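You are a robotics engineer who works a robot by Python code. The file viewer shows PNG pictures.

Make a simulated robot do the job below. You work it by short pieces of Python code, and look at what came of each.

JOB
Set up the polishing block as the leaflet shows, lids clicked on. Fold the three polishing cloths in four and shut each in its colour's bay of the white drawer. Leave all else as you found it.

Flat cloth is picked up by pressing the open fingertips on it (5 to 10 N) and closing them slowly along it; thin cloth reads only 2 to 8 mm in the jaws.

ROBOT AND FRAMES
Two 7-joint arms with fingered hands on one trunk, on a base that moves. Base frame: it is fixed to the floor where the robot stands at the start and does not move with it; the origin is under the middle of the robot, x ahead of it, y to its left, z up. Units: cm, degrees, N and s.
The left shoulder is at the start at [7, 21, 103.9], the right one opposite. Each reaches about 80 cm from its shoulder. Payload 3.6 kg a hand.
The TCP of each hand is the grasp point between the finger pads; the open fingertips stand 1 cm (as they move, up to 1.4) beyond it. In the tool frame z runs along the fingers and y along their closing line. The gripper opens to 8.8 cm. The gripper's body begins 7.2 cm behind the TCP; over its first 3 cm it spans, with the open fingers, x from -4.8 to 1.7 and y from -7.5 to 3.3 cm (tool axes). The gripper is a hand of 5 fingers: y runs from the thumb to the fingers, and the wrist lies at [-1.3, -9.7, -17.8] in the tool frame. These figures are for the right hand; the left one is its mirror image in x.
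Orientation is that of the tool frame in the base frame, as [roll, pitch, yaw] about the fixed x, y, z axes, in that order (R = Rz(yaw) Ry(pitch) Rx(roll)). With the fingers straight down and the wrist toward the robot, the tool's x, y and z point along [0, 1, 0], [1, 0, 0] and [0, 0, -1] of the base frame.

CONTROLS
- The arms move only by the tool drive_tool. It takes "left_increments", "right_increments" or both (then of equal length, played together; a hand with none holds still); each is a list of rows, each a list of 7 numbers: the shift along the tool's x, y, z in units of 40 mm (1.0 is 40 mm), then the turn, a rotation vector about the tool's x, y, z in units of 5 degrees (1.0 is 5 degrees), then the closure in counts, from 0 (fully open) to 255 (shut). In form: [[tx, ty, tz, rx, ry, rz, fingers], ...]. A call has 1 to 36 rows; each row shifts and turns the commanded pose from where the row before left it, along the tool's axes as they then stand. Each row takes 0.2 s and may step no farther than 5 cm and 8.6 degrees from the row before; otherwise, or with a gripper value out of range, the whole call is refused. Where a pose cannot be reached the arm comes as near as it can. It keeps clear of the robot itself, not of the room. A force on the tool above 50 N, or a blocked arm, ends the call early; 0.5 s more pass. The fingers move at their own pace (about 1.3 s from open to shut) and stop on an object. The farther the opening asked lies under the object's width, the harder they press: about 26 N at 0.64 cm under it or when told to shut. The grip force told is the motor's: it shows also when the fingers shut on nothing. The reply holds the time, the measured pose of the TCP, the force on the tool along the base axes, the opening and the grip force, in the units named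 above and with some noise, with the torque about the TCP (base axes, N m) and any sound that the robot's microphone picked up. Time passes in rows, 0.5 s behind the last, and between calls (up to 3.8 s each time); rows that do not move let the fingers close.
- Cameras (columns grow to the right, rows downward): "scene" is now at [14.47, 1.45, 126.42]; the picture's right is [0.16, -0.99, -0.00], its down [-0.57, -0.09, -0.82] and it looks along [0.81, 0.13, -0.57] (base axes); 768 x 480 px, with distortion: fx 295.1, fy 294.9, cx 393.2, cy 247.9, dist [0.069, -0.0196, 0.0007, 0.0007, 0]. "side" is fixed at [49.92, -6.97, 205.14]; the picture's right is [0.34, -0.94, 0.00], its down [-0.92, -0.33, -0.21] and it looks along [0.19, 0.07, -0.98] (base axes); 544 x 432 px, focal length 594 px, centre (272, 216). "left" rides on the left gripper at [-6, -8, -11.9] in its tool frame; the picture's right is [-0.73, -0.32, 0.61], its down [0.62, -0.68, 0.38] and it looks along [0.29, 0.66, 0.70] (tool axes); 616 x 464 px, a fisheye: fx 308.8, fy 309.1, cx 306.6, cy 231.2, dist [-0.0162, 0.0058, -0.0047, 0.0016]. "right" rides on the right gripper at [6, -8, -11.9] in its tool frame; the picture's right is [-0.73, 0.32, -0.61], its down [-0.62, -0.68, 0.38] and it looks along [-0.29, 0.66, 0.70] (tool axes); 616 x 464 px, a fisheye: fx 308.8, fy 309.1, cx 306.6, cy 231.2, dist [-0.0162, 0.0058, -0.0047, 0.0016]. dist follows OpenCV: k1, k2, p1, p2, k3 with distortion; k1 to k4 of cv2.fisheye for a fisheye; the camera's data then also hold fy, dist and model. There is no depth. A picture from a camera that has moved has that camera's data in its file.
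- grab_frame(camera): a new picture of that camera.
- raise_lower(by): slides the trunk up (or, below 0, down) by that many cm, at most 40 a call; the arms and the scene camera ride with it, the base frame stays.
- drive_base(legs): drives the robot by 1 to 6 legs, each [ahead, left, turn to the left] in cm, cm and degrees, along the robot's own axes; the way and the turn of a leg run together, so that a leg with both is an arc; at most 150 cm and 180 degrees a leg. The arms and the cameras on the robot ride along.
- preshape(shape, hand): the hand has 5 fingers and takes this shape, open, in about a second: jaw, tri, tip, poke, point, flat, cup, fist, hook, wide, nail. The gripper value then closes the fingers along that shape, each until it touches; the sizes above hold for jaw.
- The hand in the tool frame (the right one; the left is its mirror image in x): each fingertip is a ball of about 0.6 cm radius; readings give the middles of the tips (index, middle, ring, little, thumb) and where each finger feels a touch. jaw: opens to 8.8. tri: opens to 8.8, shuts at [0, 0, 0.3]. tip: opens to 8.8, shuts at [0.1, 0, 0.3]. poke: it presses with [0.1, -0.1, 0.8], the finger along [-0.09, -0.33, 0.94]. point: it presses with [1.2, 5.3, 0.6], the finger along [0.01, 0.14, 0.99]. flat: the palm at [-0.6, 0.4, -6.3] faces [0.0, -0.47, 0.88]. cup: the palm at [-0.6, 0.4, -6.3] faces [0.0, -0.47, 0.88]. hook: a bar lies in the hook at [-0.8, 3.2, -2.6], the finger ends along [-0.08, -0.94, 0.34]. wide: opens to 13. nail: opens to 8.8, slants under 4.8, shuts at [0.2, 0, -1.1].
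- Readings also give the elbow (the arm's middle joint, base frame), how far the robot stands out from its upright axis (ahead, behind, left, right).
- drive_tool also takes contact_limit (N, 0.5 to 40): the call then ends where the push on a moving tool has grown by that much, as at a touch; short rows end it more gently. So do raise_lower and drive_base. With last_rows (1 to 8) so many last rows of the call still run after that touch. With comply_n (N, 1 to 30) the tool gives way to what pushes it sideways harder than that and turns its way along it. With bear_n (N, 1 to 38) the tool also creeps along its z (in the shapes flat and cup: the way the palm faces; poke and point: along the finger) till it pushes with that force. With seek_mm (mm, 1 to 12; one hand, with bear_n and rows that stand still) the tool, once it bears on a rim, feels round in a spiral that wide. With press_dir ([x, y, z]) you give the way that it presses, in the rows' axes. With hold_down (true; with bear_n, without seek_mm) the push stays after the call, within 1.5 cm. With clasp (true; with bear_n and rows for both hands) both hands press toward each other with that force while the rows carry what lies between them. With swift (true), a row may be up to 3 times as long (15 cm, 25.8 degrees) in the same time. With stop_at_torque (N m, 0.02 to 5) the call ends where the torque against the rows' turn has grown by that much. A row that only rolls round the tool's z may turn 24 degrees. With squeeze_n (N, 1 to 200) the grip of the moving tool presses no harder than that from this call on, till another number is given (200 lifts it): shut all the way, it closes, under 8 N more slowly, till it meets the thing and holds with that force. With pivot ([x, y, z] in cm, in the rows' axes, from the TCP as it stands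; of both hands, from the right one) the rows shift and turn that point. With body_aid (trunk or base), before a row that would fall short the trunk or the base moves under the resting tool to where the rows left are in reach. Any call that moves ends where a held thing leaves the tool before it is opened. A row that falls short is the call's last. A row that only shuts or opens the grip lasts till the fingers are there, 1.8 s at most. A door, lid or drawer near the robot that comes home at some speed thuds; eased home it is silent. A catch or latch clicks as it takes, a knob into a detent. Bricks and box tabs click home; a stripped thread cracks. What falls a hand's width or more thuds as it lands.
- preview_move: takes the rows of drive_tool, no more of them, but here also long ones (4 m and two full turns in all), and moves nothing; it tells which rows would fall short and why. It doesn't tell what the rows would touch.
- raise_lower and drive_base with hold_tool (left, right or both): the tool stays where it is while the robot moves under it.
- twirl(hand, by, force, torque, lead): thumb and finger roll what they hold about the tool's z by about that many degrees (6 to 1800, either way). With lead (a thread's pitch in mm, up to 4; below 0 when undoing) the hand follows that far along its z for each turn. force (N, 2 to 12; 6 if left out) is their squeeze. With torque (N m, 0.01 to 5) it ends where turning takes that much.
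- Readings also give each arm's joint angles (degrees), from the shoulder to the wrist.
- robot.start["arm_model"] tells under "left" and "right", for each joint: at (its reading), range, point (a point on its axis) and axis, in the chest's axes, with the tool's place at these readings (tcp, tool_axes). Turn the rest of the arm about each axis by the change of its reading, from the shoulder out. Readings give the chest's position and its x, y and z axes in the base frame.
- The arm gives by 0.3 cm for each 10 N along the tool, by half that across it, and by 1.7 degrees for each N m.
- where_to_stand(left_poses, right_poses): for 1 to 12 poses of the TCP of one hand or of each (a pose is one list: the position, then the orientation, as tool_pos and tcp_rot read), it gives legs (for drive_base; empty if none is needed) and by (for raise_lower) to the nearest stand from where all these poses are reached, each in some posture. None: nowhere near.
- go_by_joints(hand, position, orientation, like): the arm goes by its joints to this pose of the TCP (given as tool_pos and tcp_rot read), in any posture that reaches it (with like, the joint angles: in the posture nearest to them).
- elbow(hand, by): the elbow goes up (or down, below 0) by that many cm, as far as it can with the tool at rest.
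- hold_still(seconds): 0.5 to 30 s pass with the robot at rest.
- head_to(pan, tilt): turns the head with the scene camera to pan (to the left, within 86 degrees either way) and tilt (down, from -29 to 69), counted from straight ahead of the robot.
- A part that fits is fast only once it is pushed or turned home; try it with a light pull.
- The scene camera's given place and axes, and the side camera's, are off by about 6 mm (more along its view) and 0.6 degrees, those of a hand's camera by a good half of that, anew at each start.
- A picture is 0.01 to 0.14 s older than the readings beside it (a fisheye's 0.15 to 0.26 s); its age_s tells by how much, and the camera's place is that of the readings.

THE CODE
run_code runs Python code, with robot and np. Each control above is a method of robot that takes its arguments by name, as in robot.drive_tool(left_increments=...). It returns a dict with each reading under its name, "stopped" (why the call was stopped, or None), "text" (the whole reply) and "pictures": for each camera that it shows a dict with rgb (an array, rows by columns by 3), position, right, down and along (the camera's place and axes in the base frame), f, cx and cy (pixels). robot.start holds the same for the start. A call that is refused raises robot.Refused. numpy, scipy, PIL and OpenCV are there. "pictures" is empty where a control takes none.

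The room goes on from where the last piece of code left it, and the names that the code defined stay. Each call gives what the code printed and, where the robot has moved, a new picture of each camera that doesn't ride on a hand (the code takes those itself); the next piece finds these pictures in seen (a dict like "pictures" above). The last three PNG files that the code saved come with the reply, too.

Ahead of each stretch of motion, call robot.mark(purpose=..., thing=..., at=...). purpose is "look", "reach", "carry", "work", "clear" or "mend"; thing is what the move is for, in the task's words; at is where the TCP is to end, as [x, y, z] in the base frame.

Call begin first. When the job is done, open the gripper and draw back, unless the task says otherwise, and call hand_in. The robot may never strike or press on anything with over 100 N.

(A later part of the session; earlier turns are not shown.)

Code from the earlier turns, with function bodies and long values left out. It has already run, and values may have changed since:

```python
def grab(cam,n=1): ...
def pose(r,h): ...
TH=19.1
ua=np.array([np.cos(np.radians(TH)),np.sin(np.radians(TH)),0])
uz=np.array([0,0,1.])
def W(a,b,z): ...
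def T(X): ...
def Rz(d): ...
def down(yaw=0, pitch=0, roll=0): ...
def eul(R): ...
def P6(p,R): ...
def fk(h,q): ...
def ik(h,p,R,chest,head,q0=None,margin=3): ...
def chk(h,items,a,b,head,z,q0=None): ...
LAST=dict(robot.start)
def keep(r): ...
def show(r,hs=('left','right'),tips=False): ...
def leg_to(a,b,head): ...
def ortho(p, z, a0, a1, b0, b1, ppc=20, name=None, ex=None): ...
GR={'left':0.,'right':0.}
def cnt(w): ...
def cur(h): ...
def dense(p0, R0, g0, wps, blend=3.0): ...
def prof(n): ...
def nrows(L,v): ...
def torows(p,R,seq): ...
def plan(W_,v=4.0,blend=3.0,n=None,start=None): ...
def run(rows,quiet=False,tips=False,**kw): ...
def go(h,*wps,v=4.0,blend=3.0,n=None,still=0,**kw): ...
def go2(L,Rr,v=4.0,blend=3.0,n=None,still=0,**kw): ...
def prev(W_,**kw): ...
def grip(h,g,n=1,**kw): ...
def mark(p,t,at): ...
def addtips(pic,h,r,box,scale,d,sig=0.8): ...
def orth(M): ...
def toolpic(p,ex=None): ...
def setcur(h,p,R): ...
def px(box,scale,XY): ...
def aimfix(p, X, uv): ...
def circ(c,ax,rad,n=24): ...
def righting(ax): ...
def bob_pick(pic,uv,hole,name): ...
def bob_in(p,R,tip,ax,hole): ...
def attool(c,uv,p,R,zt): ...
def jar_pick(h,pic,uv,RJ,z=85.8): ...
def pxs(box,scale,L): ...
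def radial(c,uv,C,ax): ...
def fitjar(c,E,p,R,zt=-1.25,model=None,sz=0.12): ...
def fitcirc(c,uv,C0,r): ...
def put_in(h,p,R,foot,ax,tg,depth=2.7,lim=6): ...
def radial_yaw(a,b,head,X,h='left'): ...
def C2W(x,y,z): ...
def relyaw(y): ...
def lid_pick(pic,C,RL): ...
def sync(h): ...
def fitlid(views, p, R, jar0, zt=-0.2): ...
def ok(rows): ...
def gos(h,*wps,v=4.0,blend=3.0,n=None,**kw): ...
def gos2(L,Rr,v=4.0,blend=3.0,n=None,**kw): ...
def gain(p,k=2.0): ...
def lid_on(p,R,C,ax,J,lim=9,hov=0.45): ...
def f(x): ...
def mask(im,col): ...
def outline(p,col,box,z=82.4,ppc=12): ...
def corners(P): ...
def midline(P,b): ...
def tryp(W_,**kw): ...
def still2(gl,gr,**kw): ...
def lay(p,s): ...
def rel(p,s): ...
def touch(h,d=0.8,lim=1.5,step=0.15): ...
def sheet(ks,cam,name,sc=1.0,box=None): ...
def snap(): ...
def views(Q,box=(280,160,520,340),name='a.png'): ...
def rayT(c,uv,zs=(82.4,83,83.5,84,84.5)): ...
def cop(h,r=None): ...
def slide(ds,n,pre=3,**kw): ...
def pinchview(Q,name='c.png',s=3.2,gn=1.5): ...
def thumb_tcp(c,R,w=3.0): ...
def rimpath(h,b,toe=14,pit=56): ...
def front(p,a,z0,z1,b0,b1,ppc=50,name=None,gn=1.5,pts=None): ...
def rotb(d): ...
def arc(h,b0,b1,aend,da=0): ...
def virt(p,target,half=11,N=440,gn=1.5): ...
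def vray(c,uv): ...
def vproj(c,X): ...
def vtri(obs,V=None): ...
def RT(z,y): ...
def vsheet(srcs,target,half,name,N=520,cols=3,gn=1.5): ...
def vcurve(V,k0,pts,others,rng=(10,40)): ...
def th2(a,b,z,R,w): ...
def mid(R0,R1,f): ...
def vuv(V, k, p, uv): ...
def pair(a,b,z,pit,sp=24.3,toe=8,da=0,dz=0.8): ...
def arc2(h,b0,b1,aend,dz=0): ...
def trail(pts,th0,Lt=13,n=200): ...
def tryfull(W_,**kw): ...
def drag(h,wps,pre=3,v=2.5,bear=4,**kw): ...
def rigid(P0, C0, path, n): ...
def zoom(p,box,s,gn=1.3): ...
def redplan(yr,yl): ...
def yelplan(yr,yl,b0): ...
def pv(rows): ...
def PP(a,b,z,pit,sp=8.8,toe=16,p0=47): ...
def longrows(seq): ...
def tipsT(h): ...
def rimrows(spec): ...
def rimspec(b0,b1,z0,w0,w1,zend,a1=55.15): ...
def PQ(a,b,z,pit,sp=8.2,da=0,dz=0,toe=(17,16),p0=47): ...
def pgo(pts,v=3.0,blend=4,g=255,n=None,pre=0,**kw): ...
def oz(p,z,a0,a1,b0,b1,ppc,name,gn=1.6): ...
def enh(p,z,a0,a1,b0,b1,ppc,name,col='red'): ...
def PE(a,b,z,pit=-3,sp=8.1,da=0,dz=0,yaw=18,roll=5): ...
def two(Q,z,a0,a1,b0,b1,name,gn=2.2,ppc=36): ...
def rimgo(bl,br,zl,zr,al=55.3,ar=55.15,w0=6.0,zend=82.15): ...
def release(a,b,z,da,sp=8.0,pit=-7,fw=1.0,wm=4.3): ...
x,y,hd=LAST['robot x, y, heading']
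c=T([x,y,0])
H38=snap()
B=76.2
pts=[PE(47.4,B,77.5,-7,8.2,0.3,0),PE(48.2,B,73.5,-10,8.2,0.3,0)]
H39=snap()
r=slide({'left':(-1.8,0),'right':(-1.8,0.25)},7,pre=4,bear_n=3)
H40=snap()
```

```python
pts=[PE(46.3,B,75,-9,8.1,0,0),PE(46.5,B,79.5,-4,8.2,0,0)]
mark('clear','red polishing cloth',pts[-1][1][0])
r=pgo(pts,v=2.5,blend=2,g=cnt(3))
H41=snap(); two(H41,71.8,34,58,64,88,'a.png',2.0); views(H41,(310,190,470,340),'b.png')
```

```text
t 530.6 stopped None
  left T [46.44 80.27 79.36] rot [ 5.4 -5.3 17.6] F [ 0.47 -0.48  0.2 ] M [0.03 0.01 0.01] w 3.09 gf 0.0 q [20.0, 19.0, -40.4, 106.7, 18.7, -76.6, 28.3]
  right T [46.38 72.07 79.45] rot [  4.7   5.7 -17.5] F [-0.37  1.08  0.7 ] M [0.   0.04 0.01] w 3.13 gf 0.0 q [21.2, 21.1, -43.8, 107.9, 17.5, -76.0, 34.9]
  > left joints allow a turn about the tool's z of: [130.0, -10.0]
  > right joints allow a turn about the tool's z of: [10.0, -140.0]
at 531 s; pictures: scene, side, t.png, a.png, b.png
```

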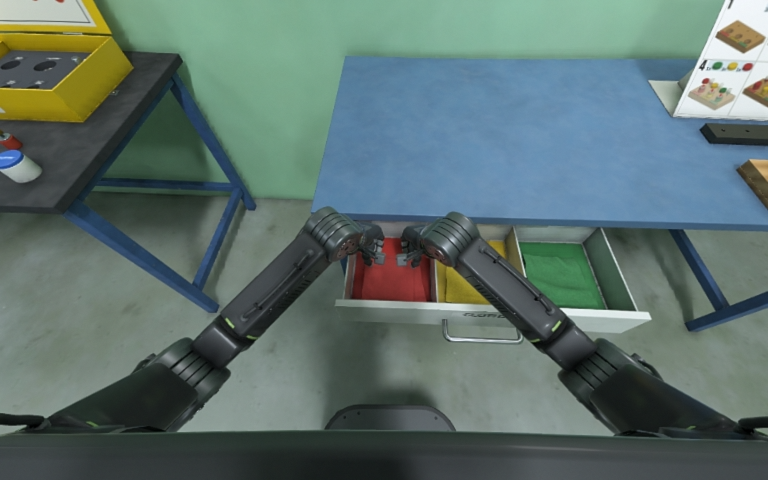

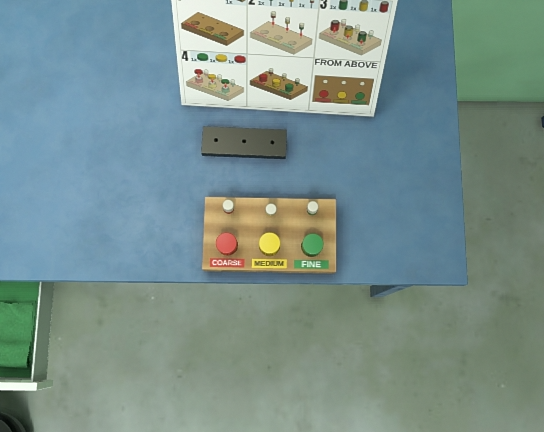

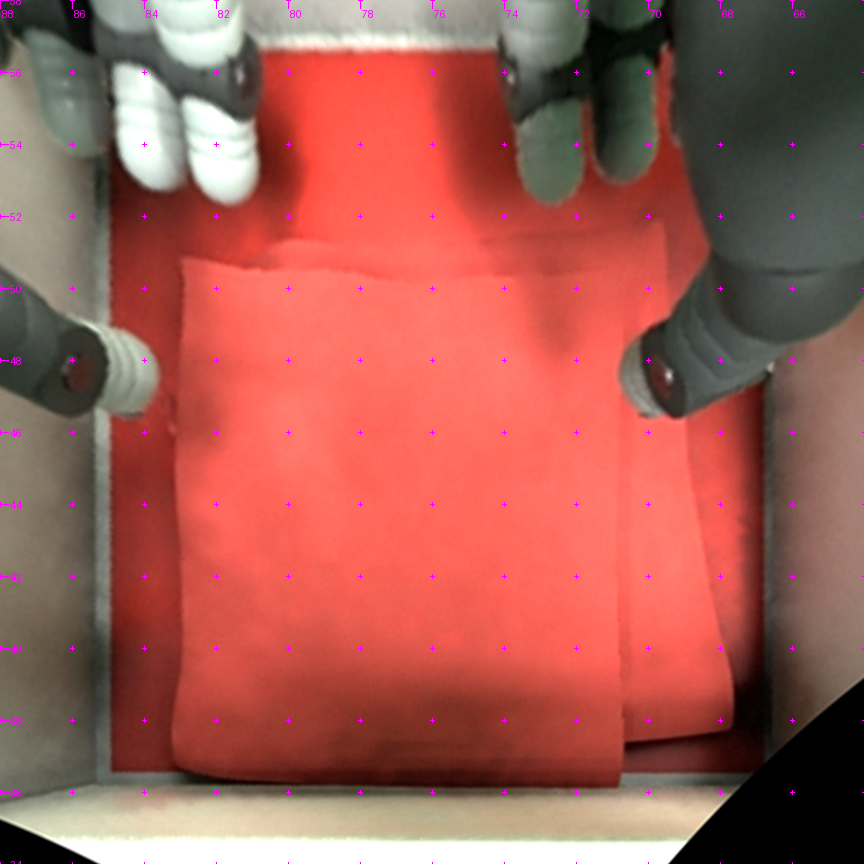

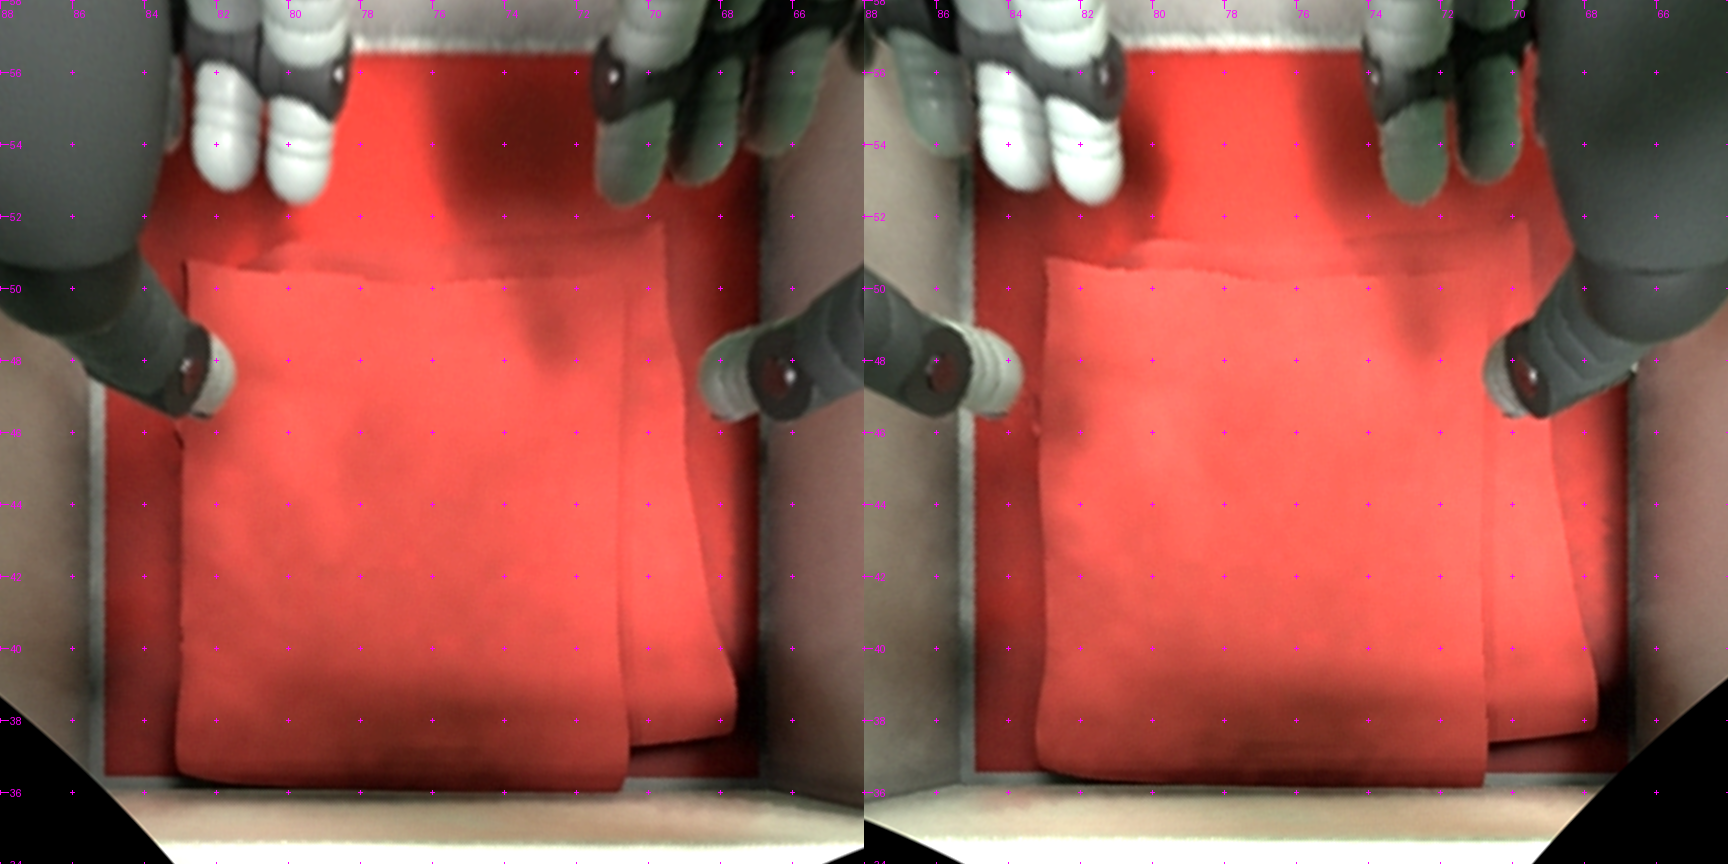

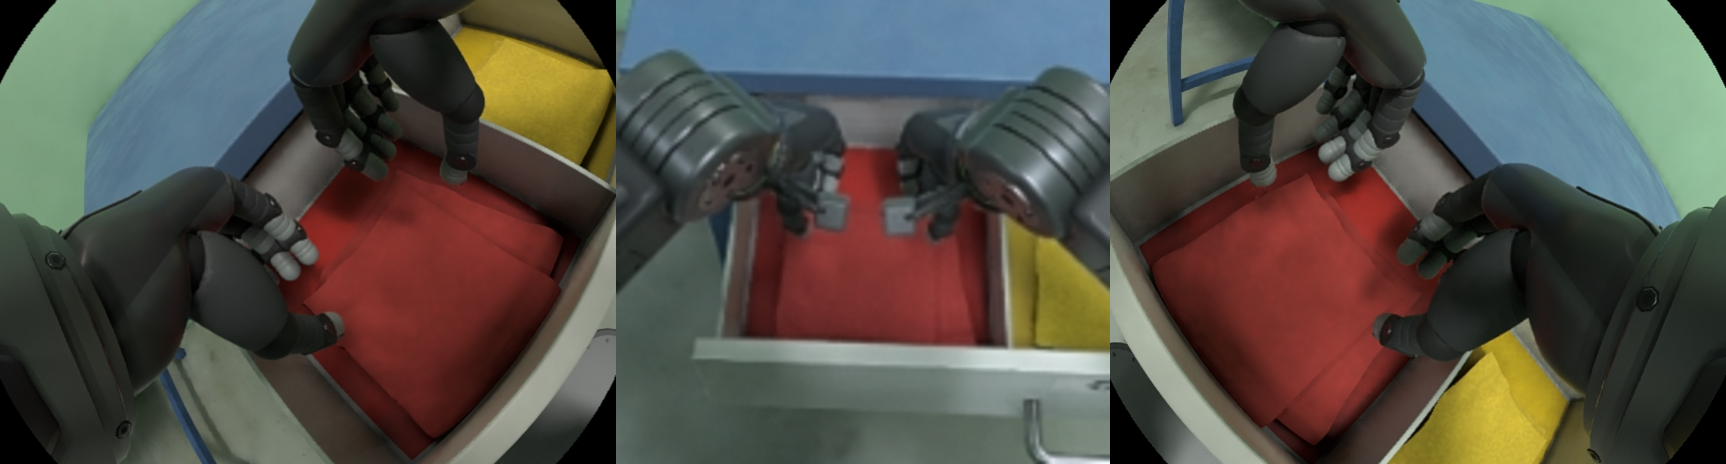

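```python
pe=PE(48.0,76.2,72.6,-14,8.2,0,0)[1]
mark('mend','red polishing cloth',pe[0])
r=gos('right',(pe[0]+2.5*uz,pe[1],None),(*pe,None),v=2.5,blend=2)
print(tipsT('right'))
r=run({'right':[[0.]*6+[GR['right']]]*5},bear_n=4)
print(tipsT('right'))
H42=snap(); two(H42,71.4,34,58,64,88,'a.png',2.0)
```

```text
t 532.2 stopped None
  right T [48.25 72.21 72.56] rot [ 14.6   6.7 -17.3] F [-0.06  0.13  0.  ] M [-0.01  0.03 -0.04] w 3.13 gf 0.1 q [24.9, 16.1, -43.9, 87.7, 25.3, -70.3, 28.1]
  > right joints allow a turn about the tool's z of: [20.0, -90.0]
[[49.93 73.28 71.78]
 [50.32 71.97 71.64]
 [50.95 70.65 71.74]
 [51.63 69.34 72.49]
 [46.1  71.61 72.91]]
t 533.4 stopped None
  right T [48.11 72.43 72.13] rot [ 14.2   6.7 -17.5] F [ 0.63 -0.32  5.2 ] M [-0.04 -0.09 -0.01] w 3.04 gf 0.1 q [24.5, 16.0, -44.0, 87.3, 24.9, -69.5, 28.1]
  > left_mean force: [-0.1, -0.2, -0.12]
  > right_mean force: [0.2, 0.12, 1.21]
  > right joints allow a turn about the tool's z of: [20.0, -90.0]
[[49.79 73.5  71.37]
 [50.14 72.18 71.17]
 [50.72 70.89 71.28]
 [51.49 69.57 72.08]
 [45.95 71.83 72.46]]
at 533 s; pictures: scene, side, t.png, a.png
```

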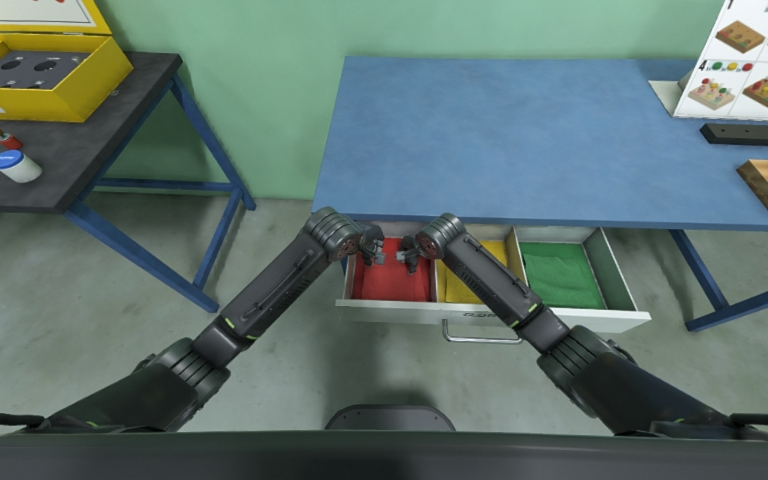

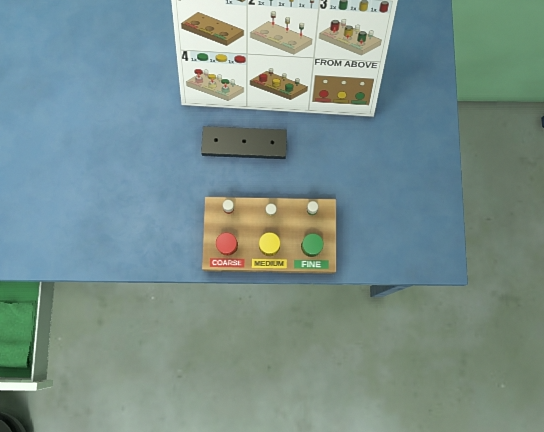

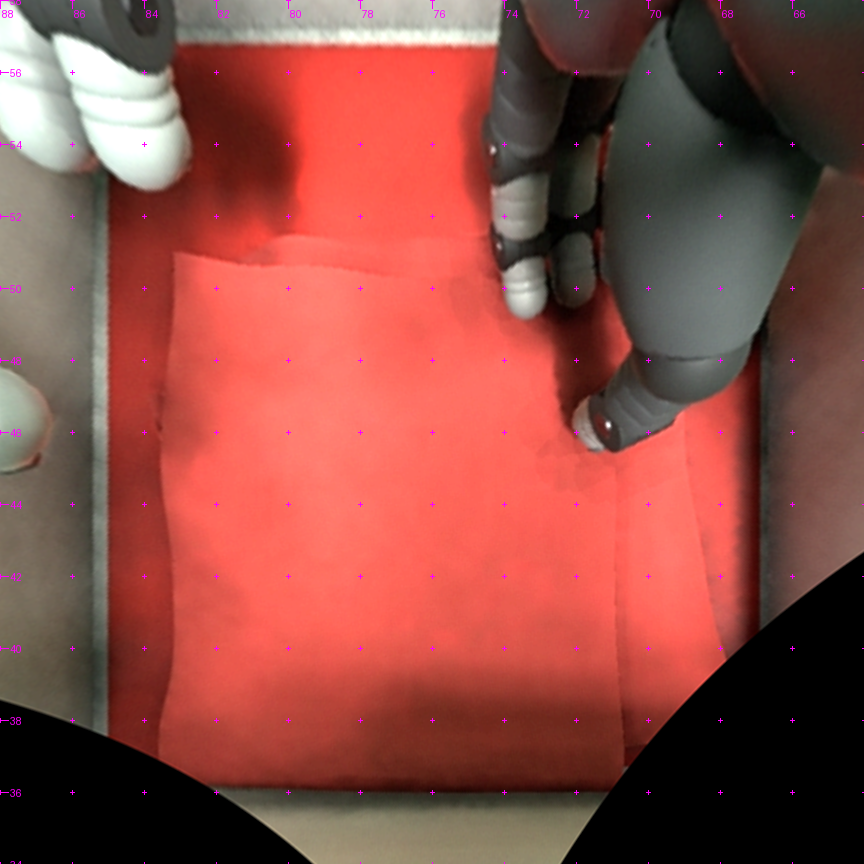

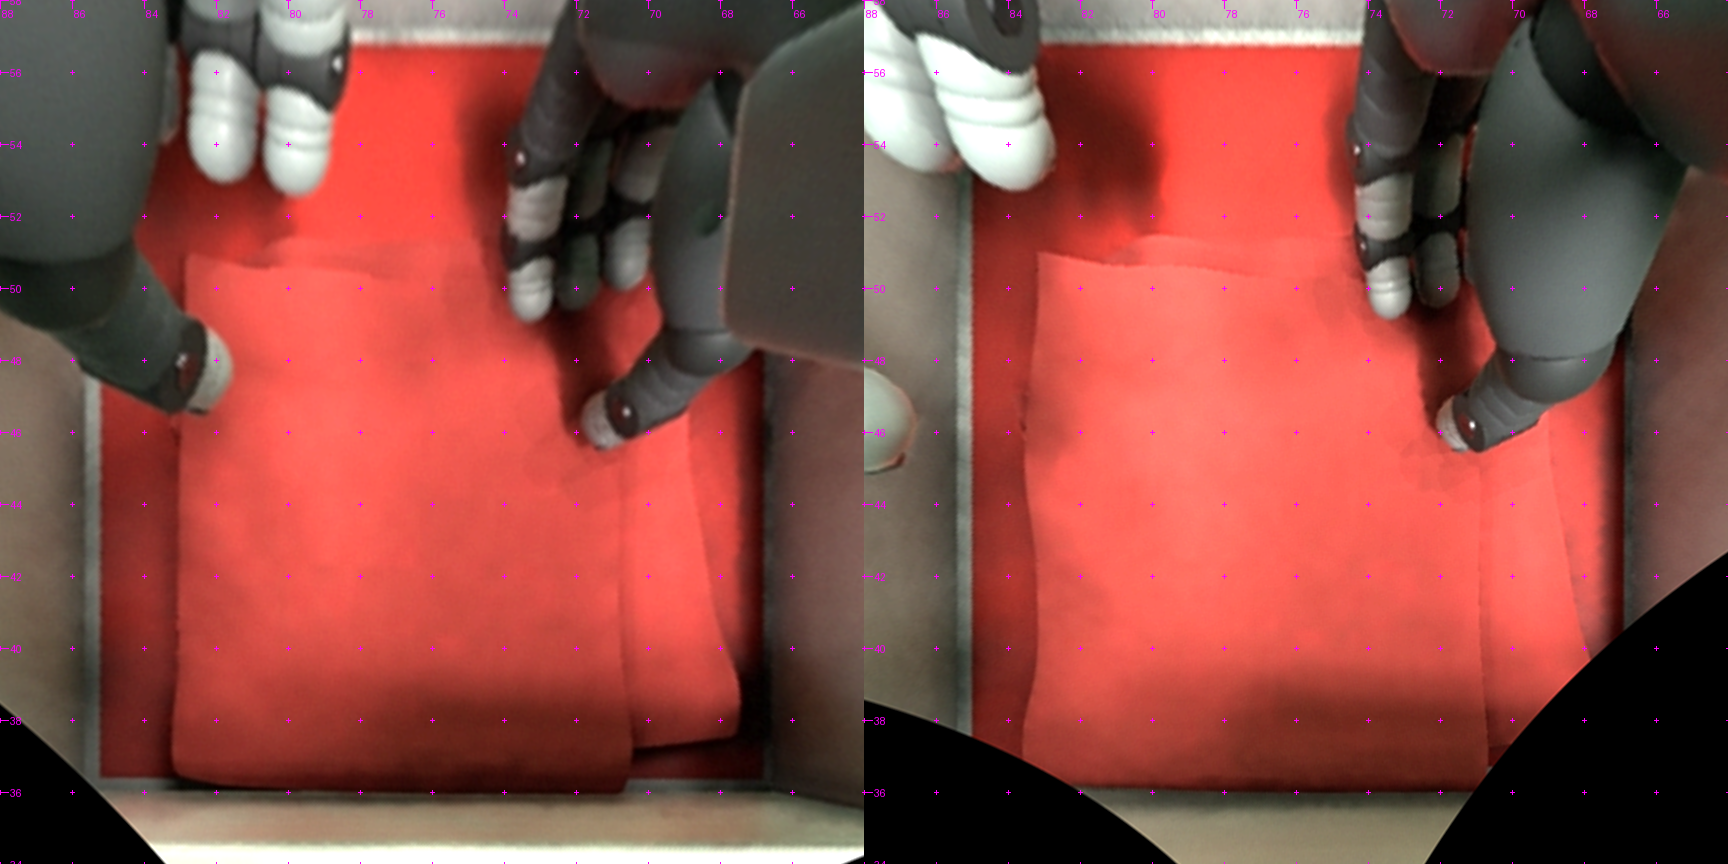

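```python
mark('mend','red polishing cloth',cur('right')[0]-1.9*ua)
r=slide({'right':(-1.9,0.3)},7,pre=0,bear_n=3.5)
print(tipsT('right'))
H43=snap(); two(H43,71.4,34,58,64,88,'a.png',2.0); views(H43,(310,190,470,340),'b.png')
```

```text
t 535.4 stopped None
  right T [46.24 72.61 72.39] rot [ 14.3   6.7 -17.5] F [ 0.5  -0.39  2.1 ] M [ 0.02 -0.06  0.01] w 2.97 gf 0.1 q [22.0, 17.0, -44.4, 91.9, 23.3, -71.1, 30.2]
  > right joints allow a turn about the tool's z of: [20.0, -100.0]
[[47.92 73.68 71.62]
 [48.38 72.44 71.41]
 [48.95 71.12 71.55]
 [49.63 69.75 72.34]
 [44.09 72.   72.73]]
at 536 s; pictures: scene, side, t.png, a.png, b.png
```

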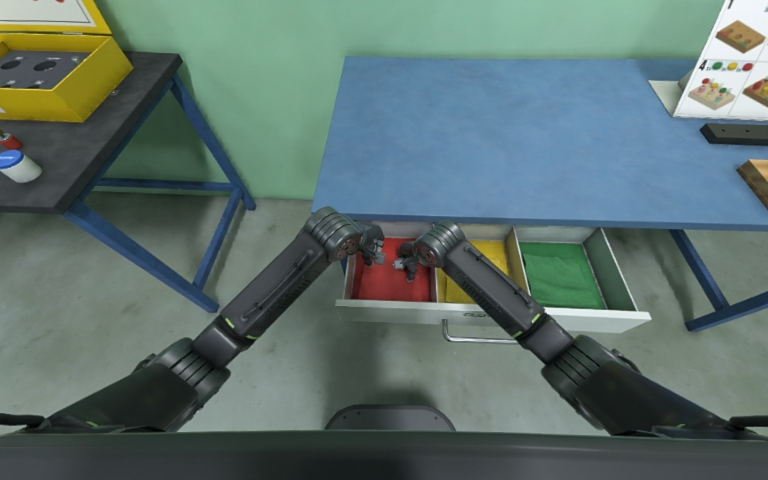

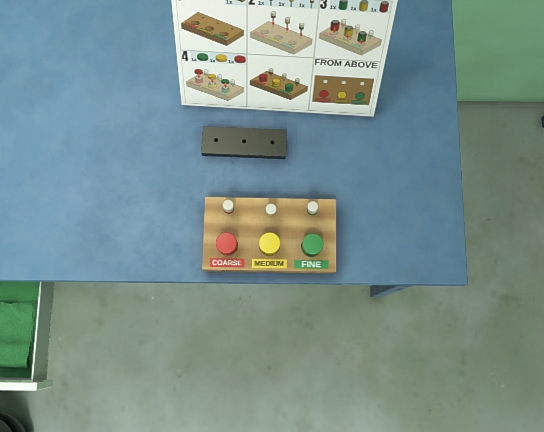

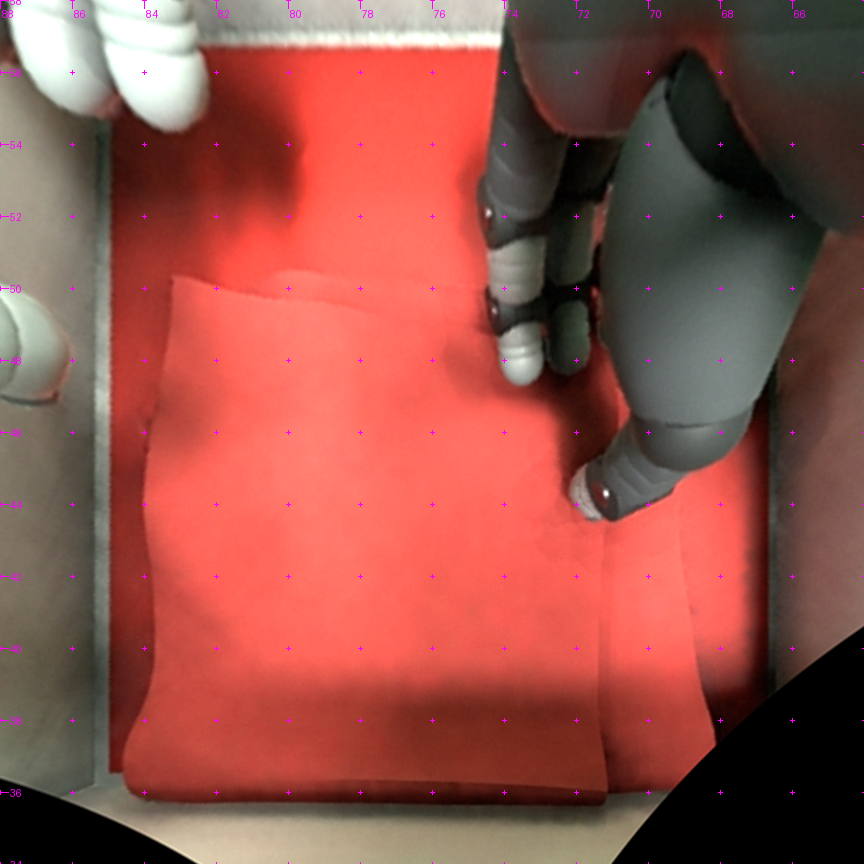

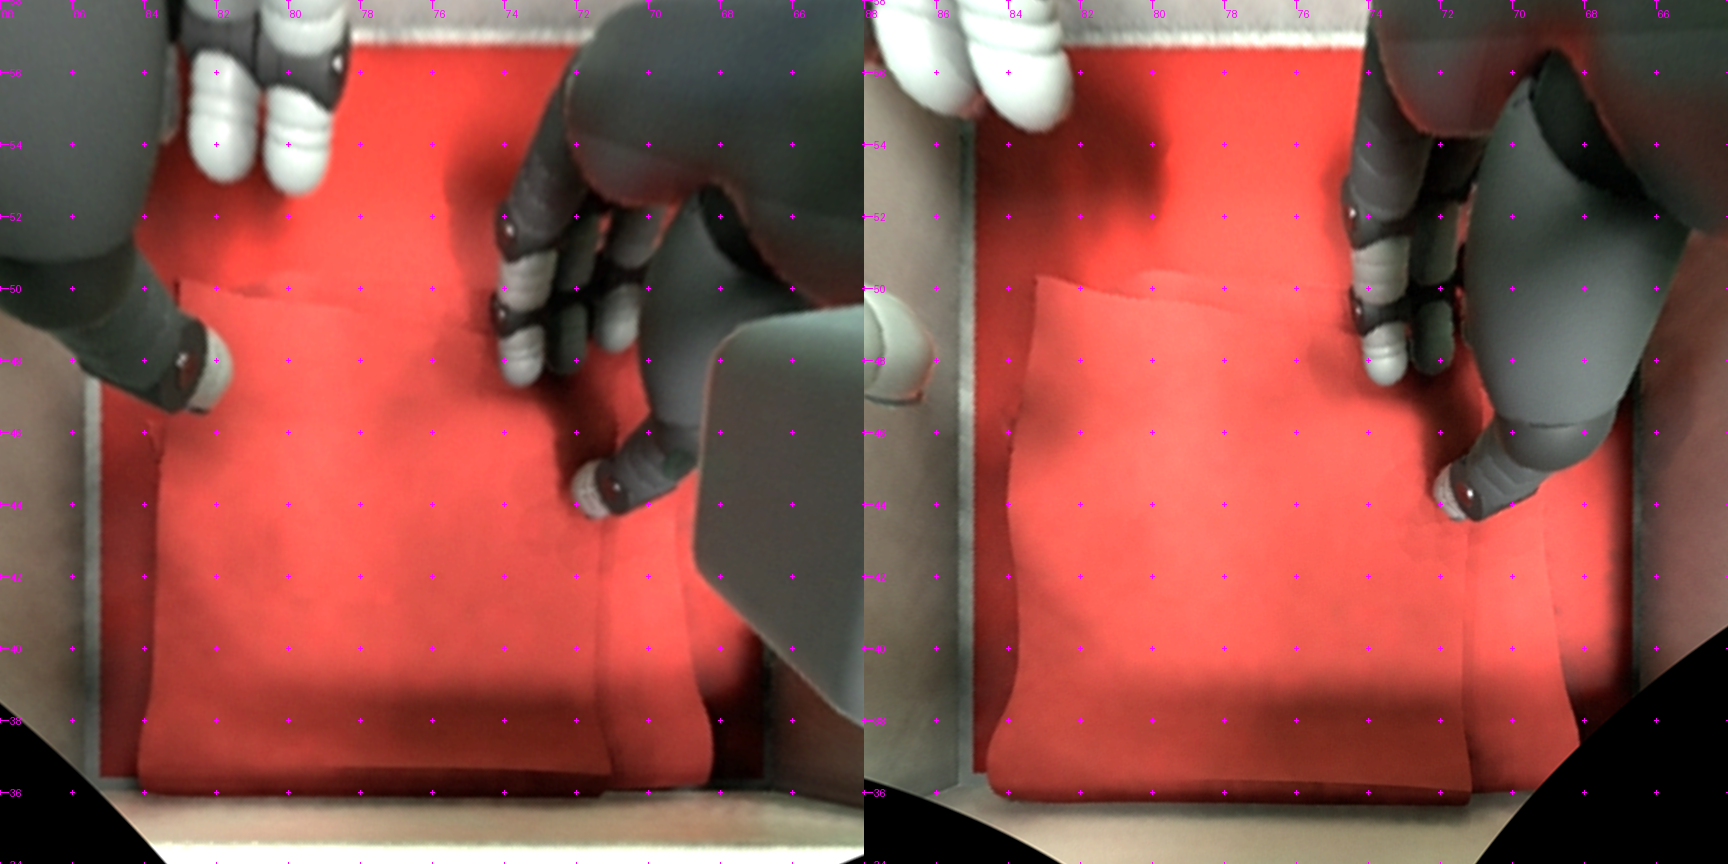

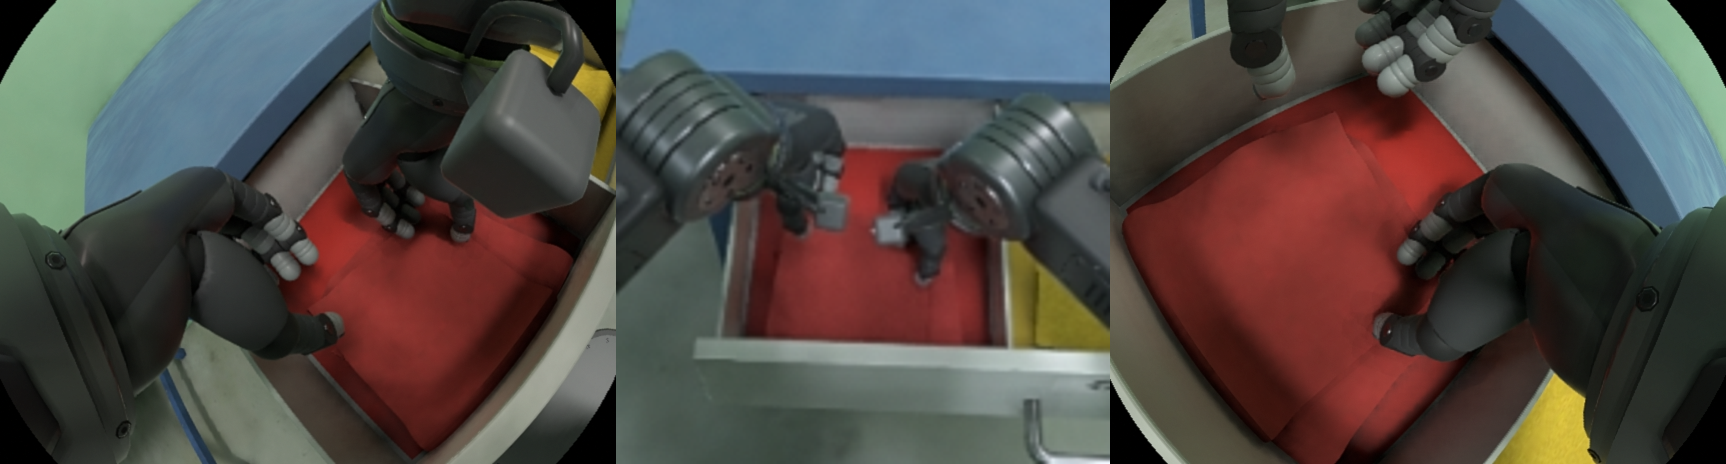

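```python
p,R=cur('right'); pe=PE(46.5,76.2,79.5,-4,8.2,0,0)[1]
mark('clear','red polishing cloth',pe[0])
r=gos('right',(p+2.5*uz,R,None),(*pe,None),v=2.5,blend=2)
H44=snap(); two(H44,71.4,34,58,64,88,'a.png',2.0)
VV=vsheet([('l',H44['left']),('r',H44['right']),('l43',H43['left']),('r43',H43['right'])],W(38,71,72.5),5,'b.png',N=480,cols=4,gn=2.4)
```

```text
t 537.2 stopped None
  right T [46.41 72.14 79.36] rot [  5.3   5.9 -17.7] F [ 0.02 -0.85 -0.5 ] M [-0.01 -0.02  0.02] w 3.03 gf 0.0 q [23.5, 23.1, -46.4, 107.6, 19.8, -75.1, 37.2]
  > right joints allow a turn about the tool's z of: [10.0, -140.0]
at 537 s; pictures: scene, side, t.png, a.png, b.png
```

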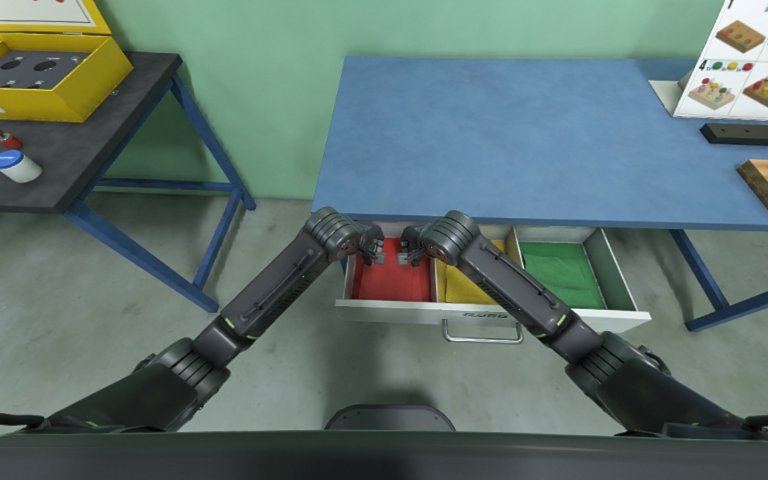

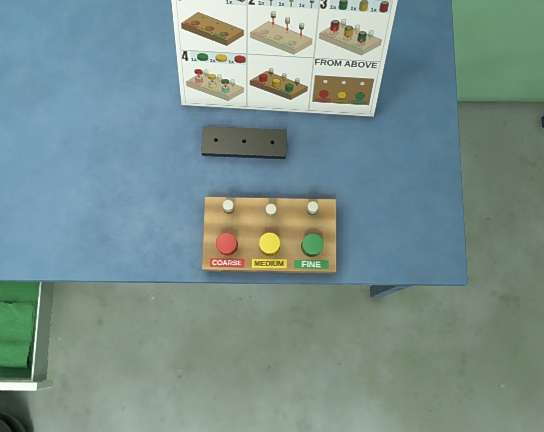

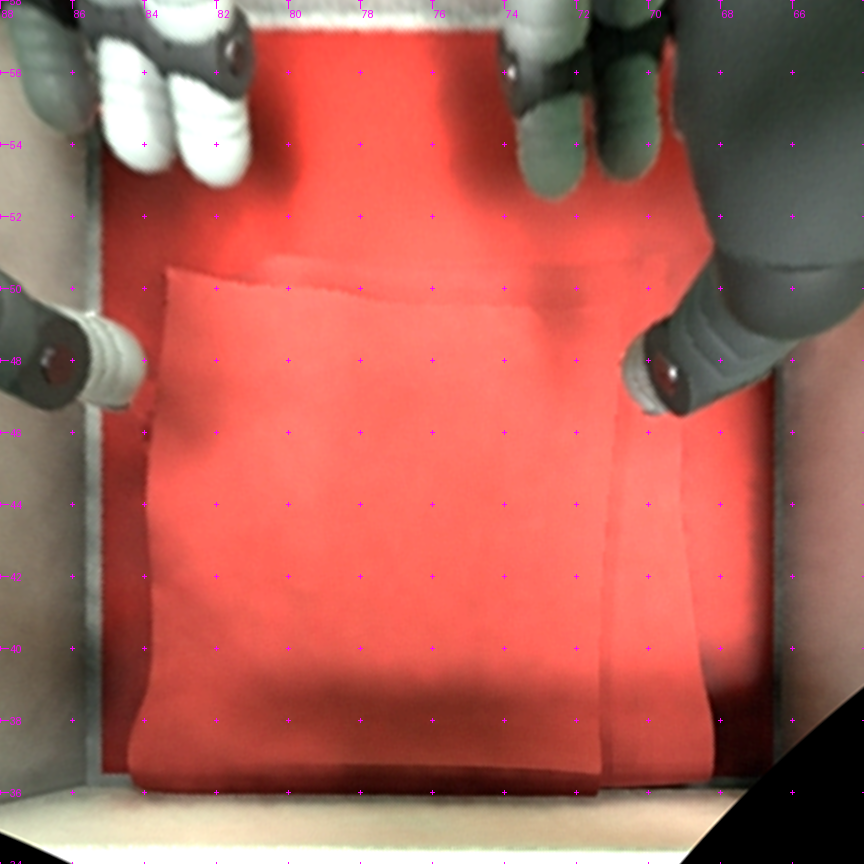

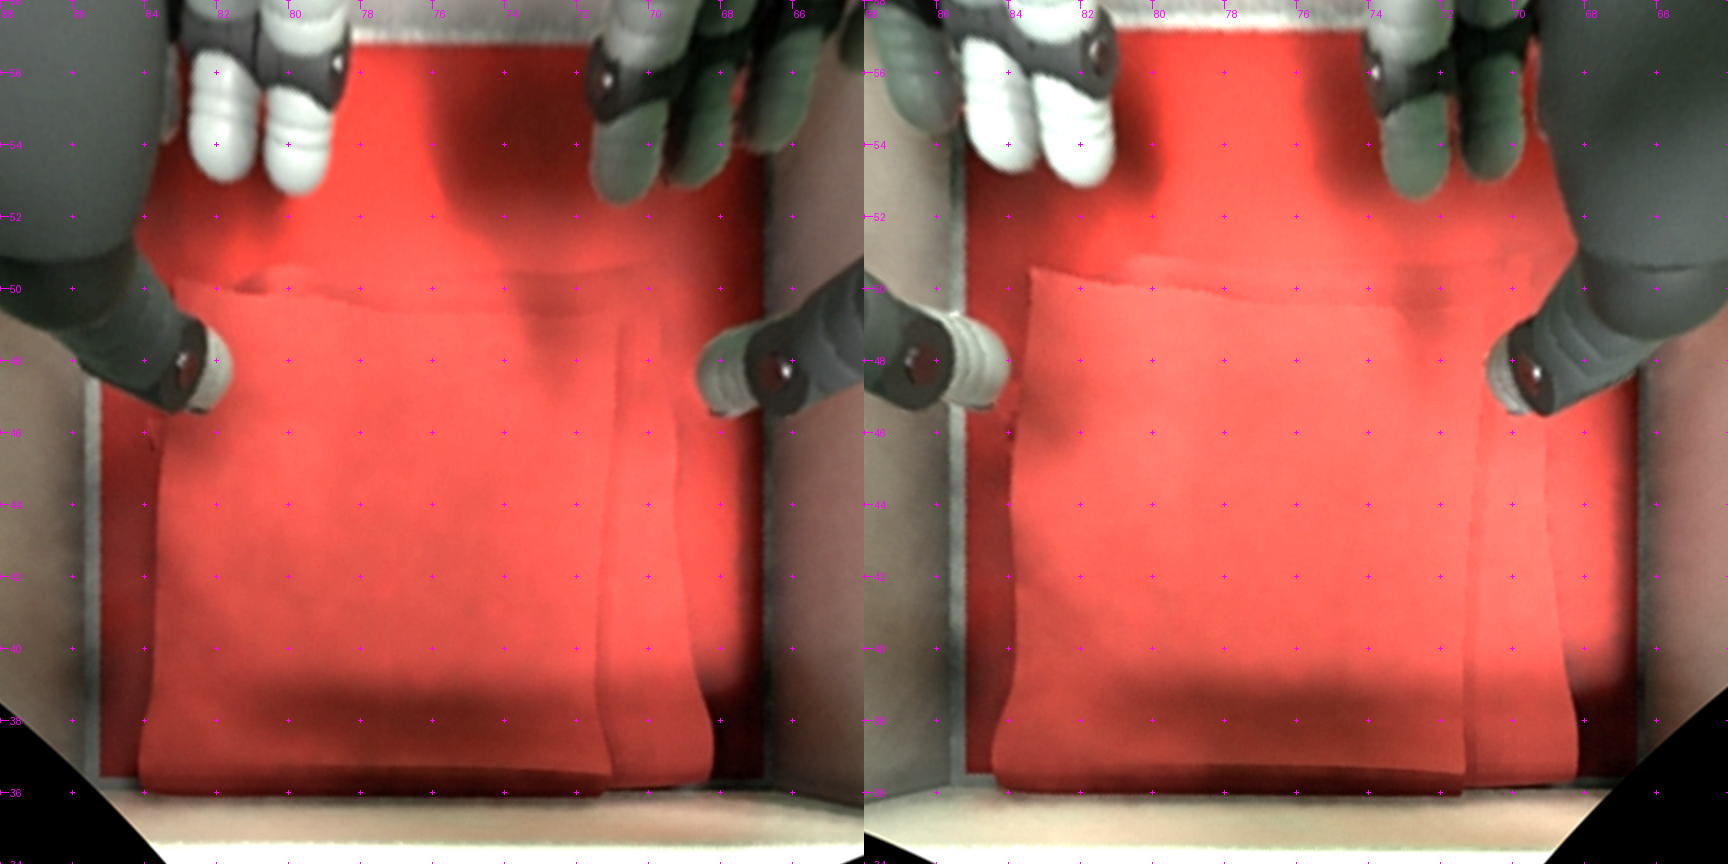

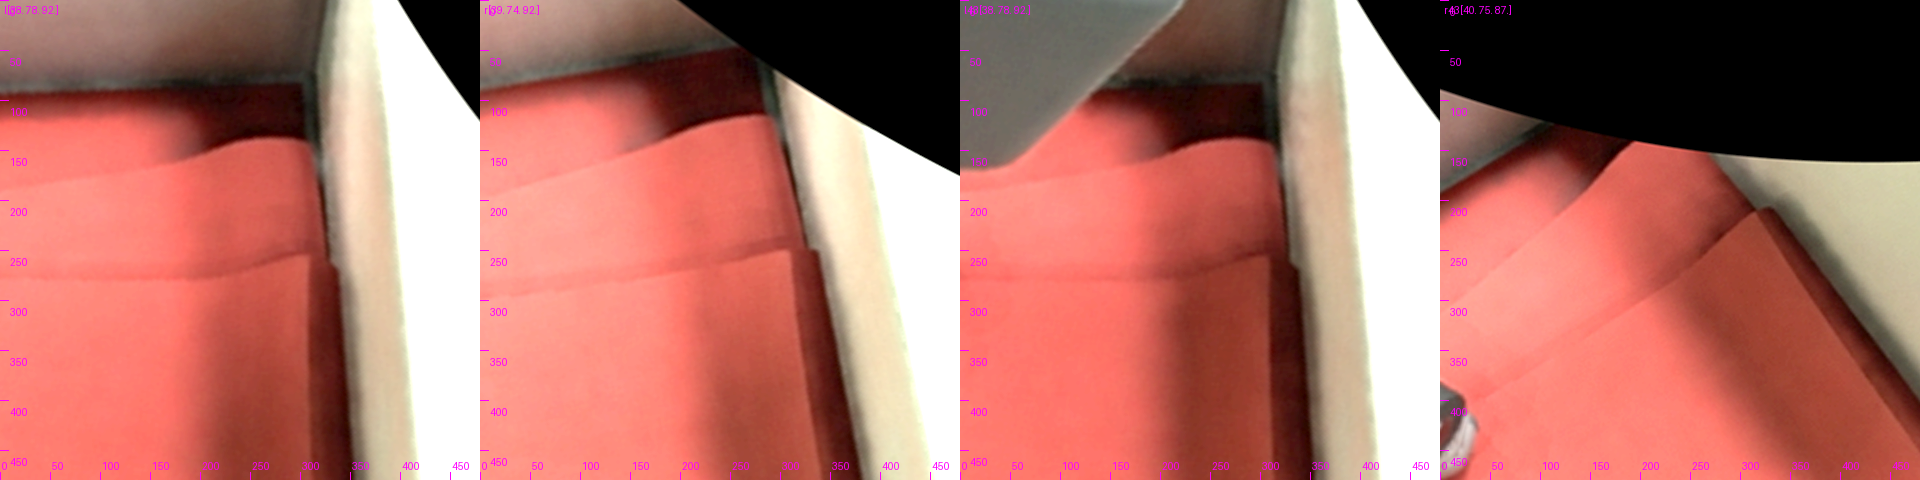

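```python
Rh=down(0,64); zt=Rh[:,2]
pg=W(30.75,55.3,72.9)+0.8*zt
pl,Rl=cur('left'); pr,Rr=cur('right')
wr=[(W(45,70.5,84),rotb(-10)@Rr,None),(W(36,60,86),down(6,40),cnt(4.4)),(W(27,55.6,82),down(1,60),cnt(4.4)),(pg-5.2*zt+0.3*uz,Rh,cnt(4.4)),(pg,Rh,cnt(4.4))]
wl=[(W(45.5,81.5,84),rotb(-10)@Rl,None),(W(38,92,92),down(-10,50),cnt(6))]
print(tryfull({'left':wl,'right':wr},v=4.0,blend=2.5))
rows=plan({'left':wl,'right':wr},v=4.0,blend=2.5); ok(rows)
mark('reach','white drawer',pg)
r=run(rows)
H45=snap(); views(H45,(300,190,680,380),'a.png'); print(tipsT('right'))
oz(grab('scene',6),71.8,34,60,22,90,24,'b.png',1.2)
```

```text
(15, 'every row is in reach')
t 541.3 stopped None
  left T [37.97 92.29 91.91] rot [-50.   -4.6   9.4] F [0.57 0.12 0.1 ] M [ 0.01  0.01 -0.03] w 5.81 gf 0.1 q [-34.7, 28.0, -11.5, 140.8, -40.0, -21.0, 54.7]
  right T [31.48 55.19 72.63] rot [-64.4   0.2  -0.3] F [-0.39 -0.5   0.2 ] M [ 0.03 -0.   -0.01] w 4.29 gf 0.1 q [-25.7, 32.3, -41.2, 89.3, -122.7, -68.3, 142.8]
  > left joints allow a turn about the tool's z of: [70.0, -40.0]
  > right joints allow a turn about the tool's z of: [70.0, -150.0]
[[32.99 55.71 75.05]
 [32.91 54.26 75.03]
 [32.76 52.82 75.22]
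 [31.79 51.73 75.82]
 [30.46 55.18 70.09]]
at 541 s; pictures: scene, side, b.png
```

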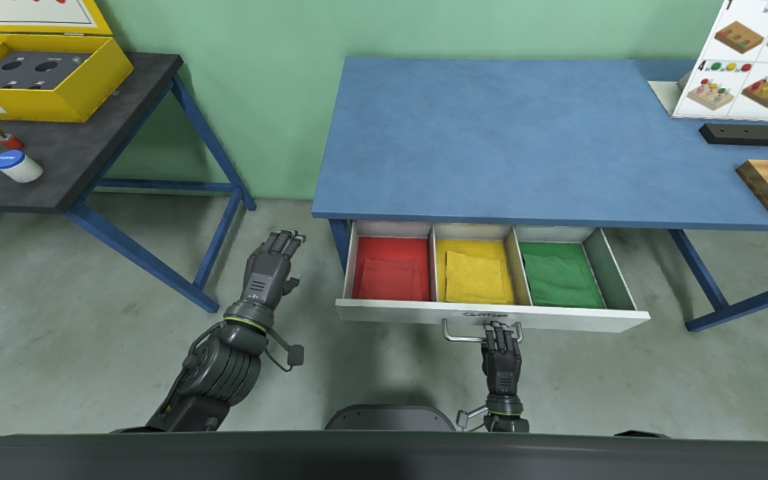

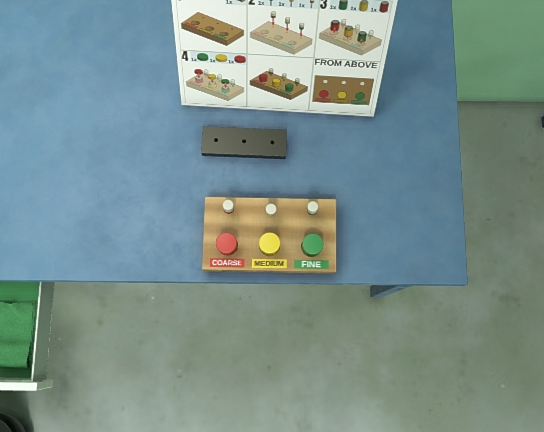

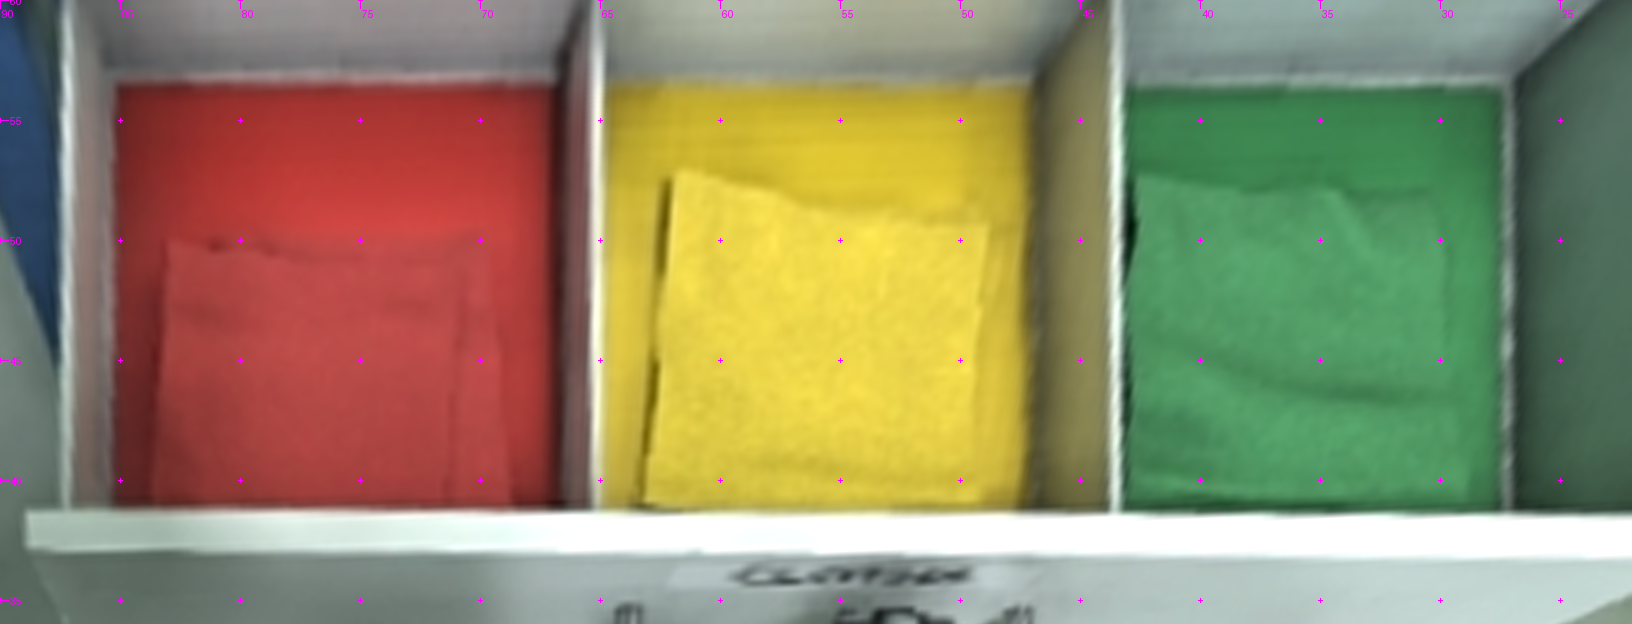

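```python
p,R=cur('right'); s=R.T@W(22.6,0,0)/4
print(pv({'right':[[*(s/12),0,0,0,255]]*12}))
ok({'right':[[*(s/12),0,0,0,255]]*12})
mark('work','white drawer',p+22*ua)
r=grip('right',255,1,tips=True)
if LAST['right_grip_force']>8:
    p,R=cur('right'); d=51.6-T(p)[0]; s=R.T@W(d,0,0)/4
    u=np.diff(np.r_[0,prof(13)]); u=np.r_[u[0]*0.4,u[0]*0.6,u[1:]]
    r=run({'right':[[*(s*k),0,0,0,255] for k in u]},comply_n=8)
    if not r['stopped']:
        p,R=cur('right'); s=R.T@W(3.0,0,0)/4
        r=run({'right':[[*(s/14),0,0,0,255]]*14},comply_n=8,contact_limit=7)
H46=snap(); views(H46,(300,150,680,340),'a.png')
```

```text
every row is in reach
t 544.1 stopped None
  right T [31.62 55.22 72.41] rot [-64.3  -0.2  -0.3] F [ 2.69  0.13 -0.1 ] M [-0.19 -0.08  0.12] w 0.01 gf 25.3 q [-25.4, 32.3, -41.3, 88.9, -122.9, -68.3, 142.8]
   tips [[0.49, -0.03, 0.3], [-0.91, -0.38, 0.01], [-2.2, -0.09, 0.03], [-3.68, 0.51, -0.85], [0.05, -0.52, 0.1]]
  > left_mean force: [0.05, 0.05, 0.04]
  > right_mean force: [0.82, 0.33, -0.01]
  > right_touch: [[0.52, 0.31, -1.21], -, -, [-3.78, 0.28, -1.16], [0.1, -0.56, -0.66]]
  > right joints allow a turn about the tool's z of: [70.0, -150.0]
t 547.5 stopped None
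  right T [51.58 55.24 72.52] rot [-64.5  -0.1  -0.3] F [-2.93  1.33 -1.2 ] M [-0.12 -0.15  0.05] w 0.01 gf 25.9 q [3.2, 24.8, -41.7, 68.9, -116.8, -53.4, 147.7]
  > right_touch: [[0.59, 0.31, -1.28], -, -, [-3.68, 0.31, -1.31], [0.03, -0.54, -0.56]]
  > right joints allow a turn about the tool's z of: [130.0, -240.0]
t 550.6 stopped None
  right T [54.25 55.18 72.45] rot [-64.5  -0.1  -0.3] F [-6.73  0.11 -1.4 ] M [-0.12 -0.12  0.08] w 0.01 gf 26.3 q [8.0, 23.1, -42.7, 63.2, -117.0, -52.6, 150.0]
  > right_touch: [[0.61, 0.33, -1.39], -, -, [-3.81, 0.26, -1.32], [0.01, -0.95, -1.61]]
  > right joints allow a turn about the tool's z of: [120.0, -250.0]
at 551 s; pictures: scene, side
```

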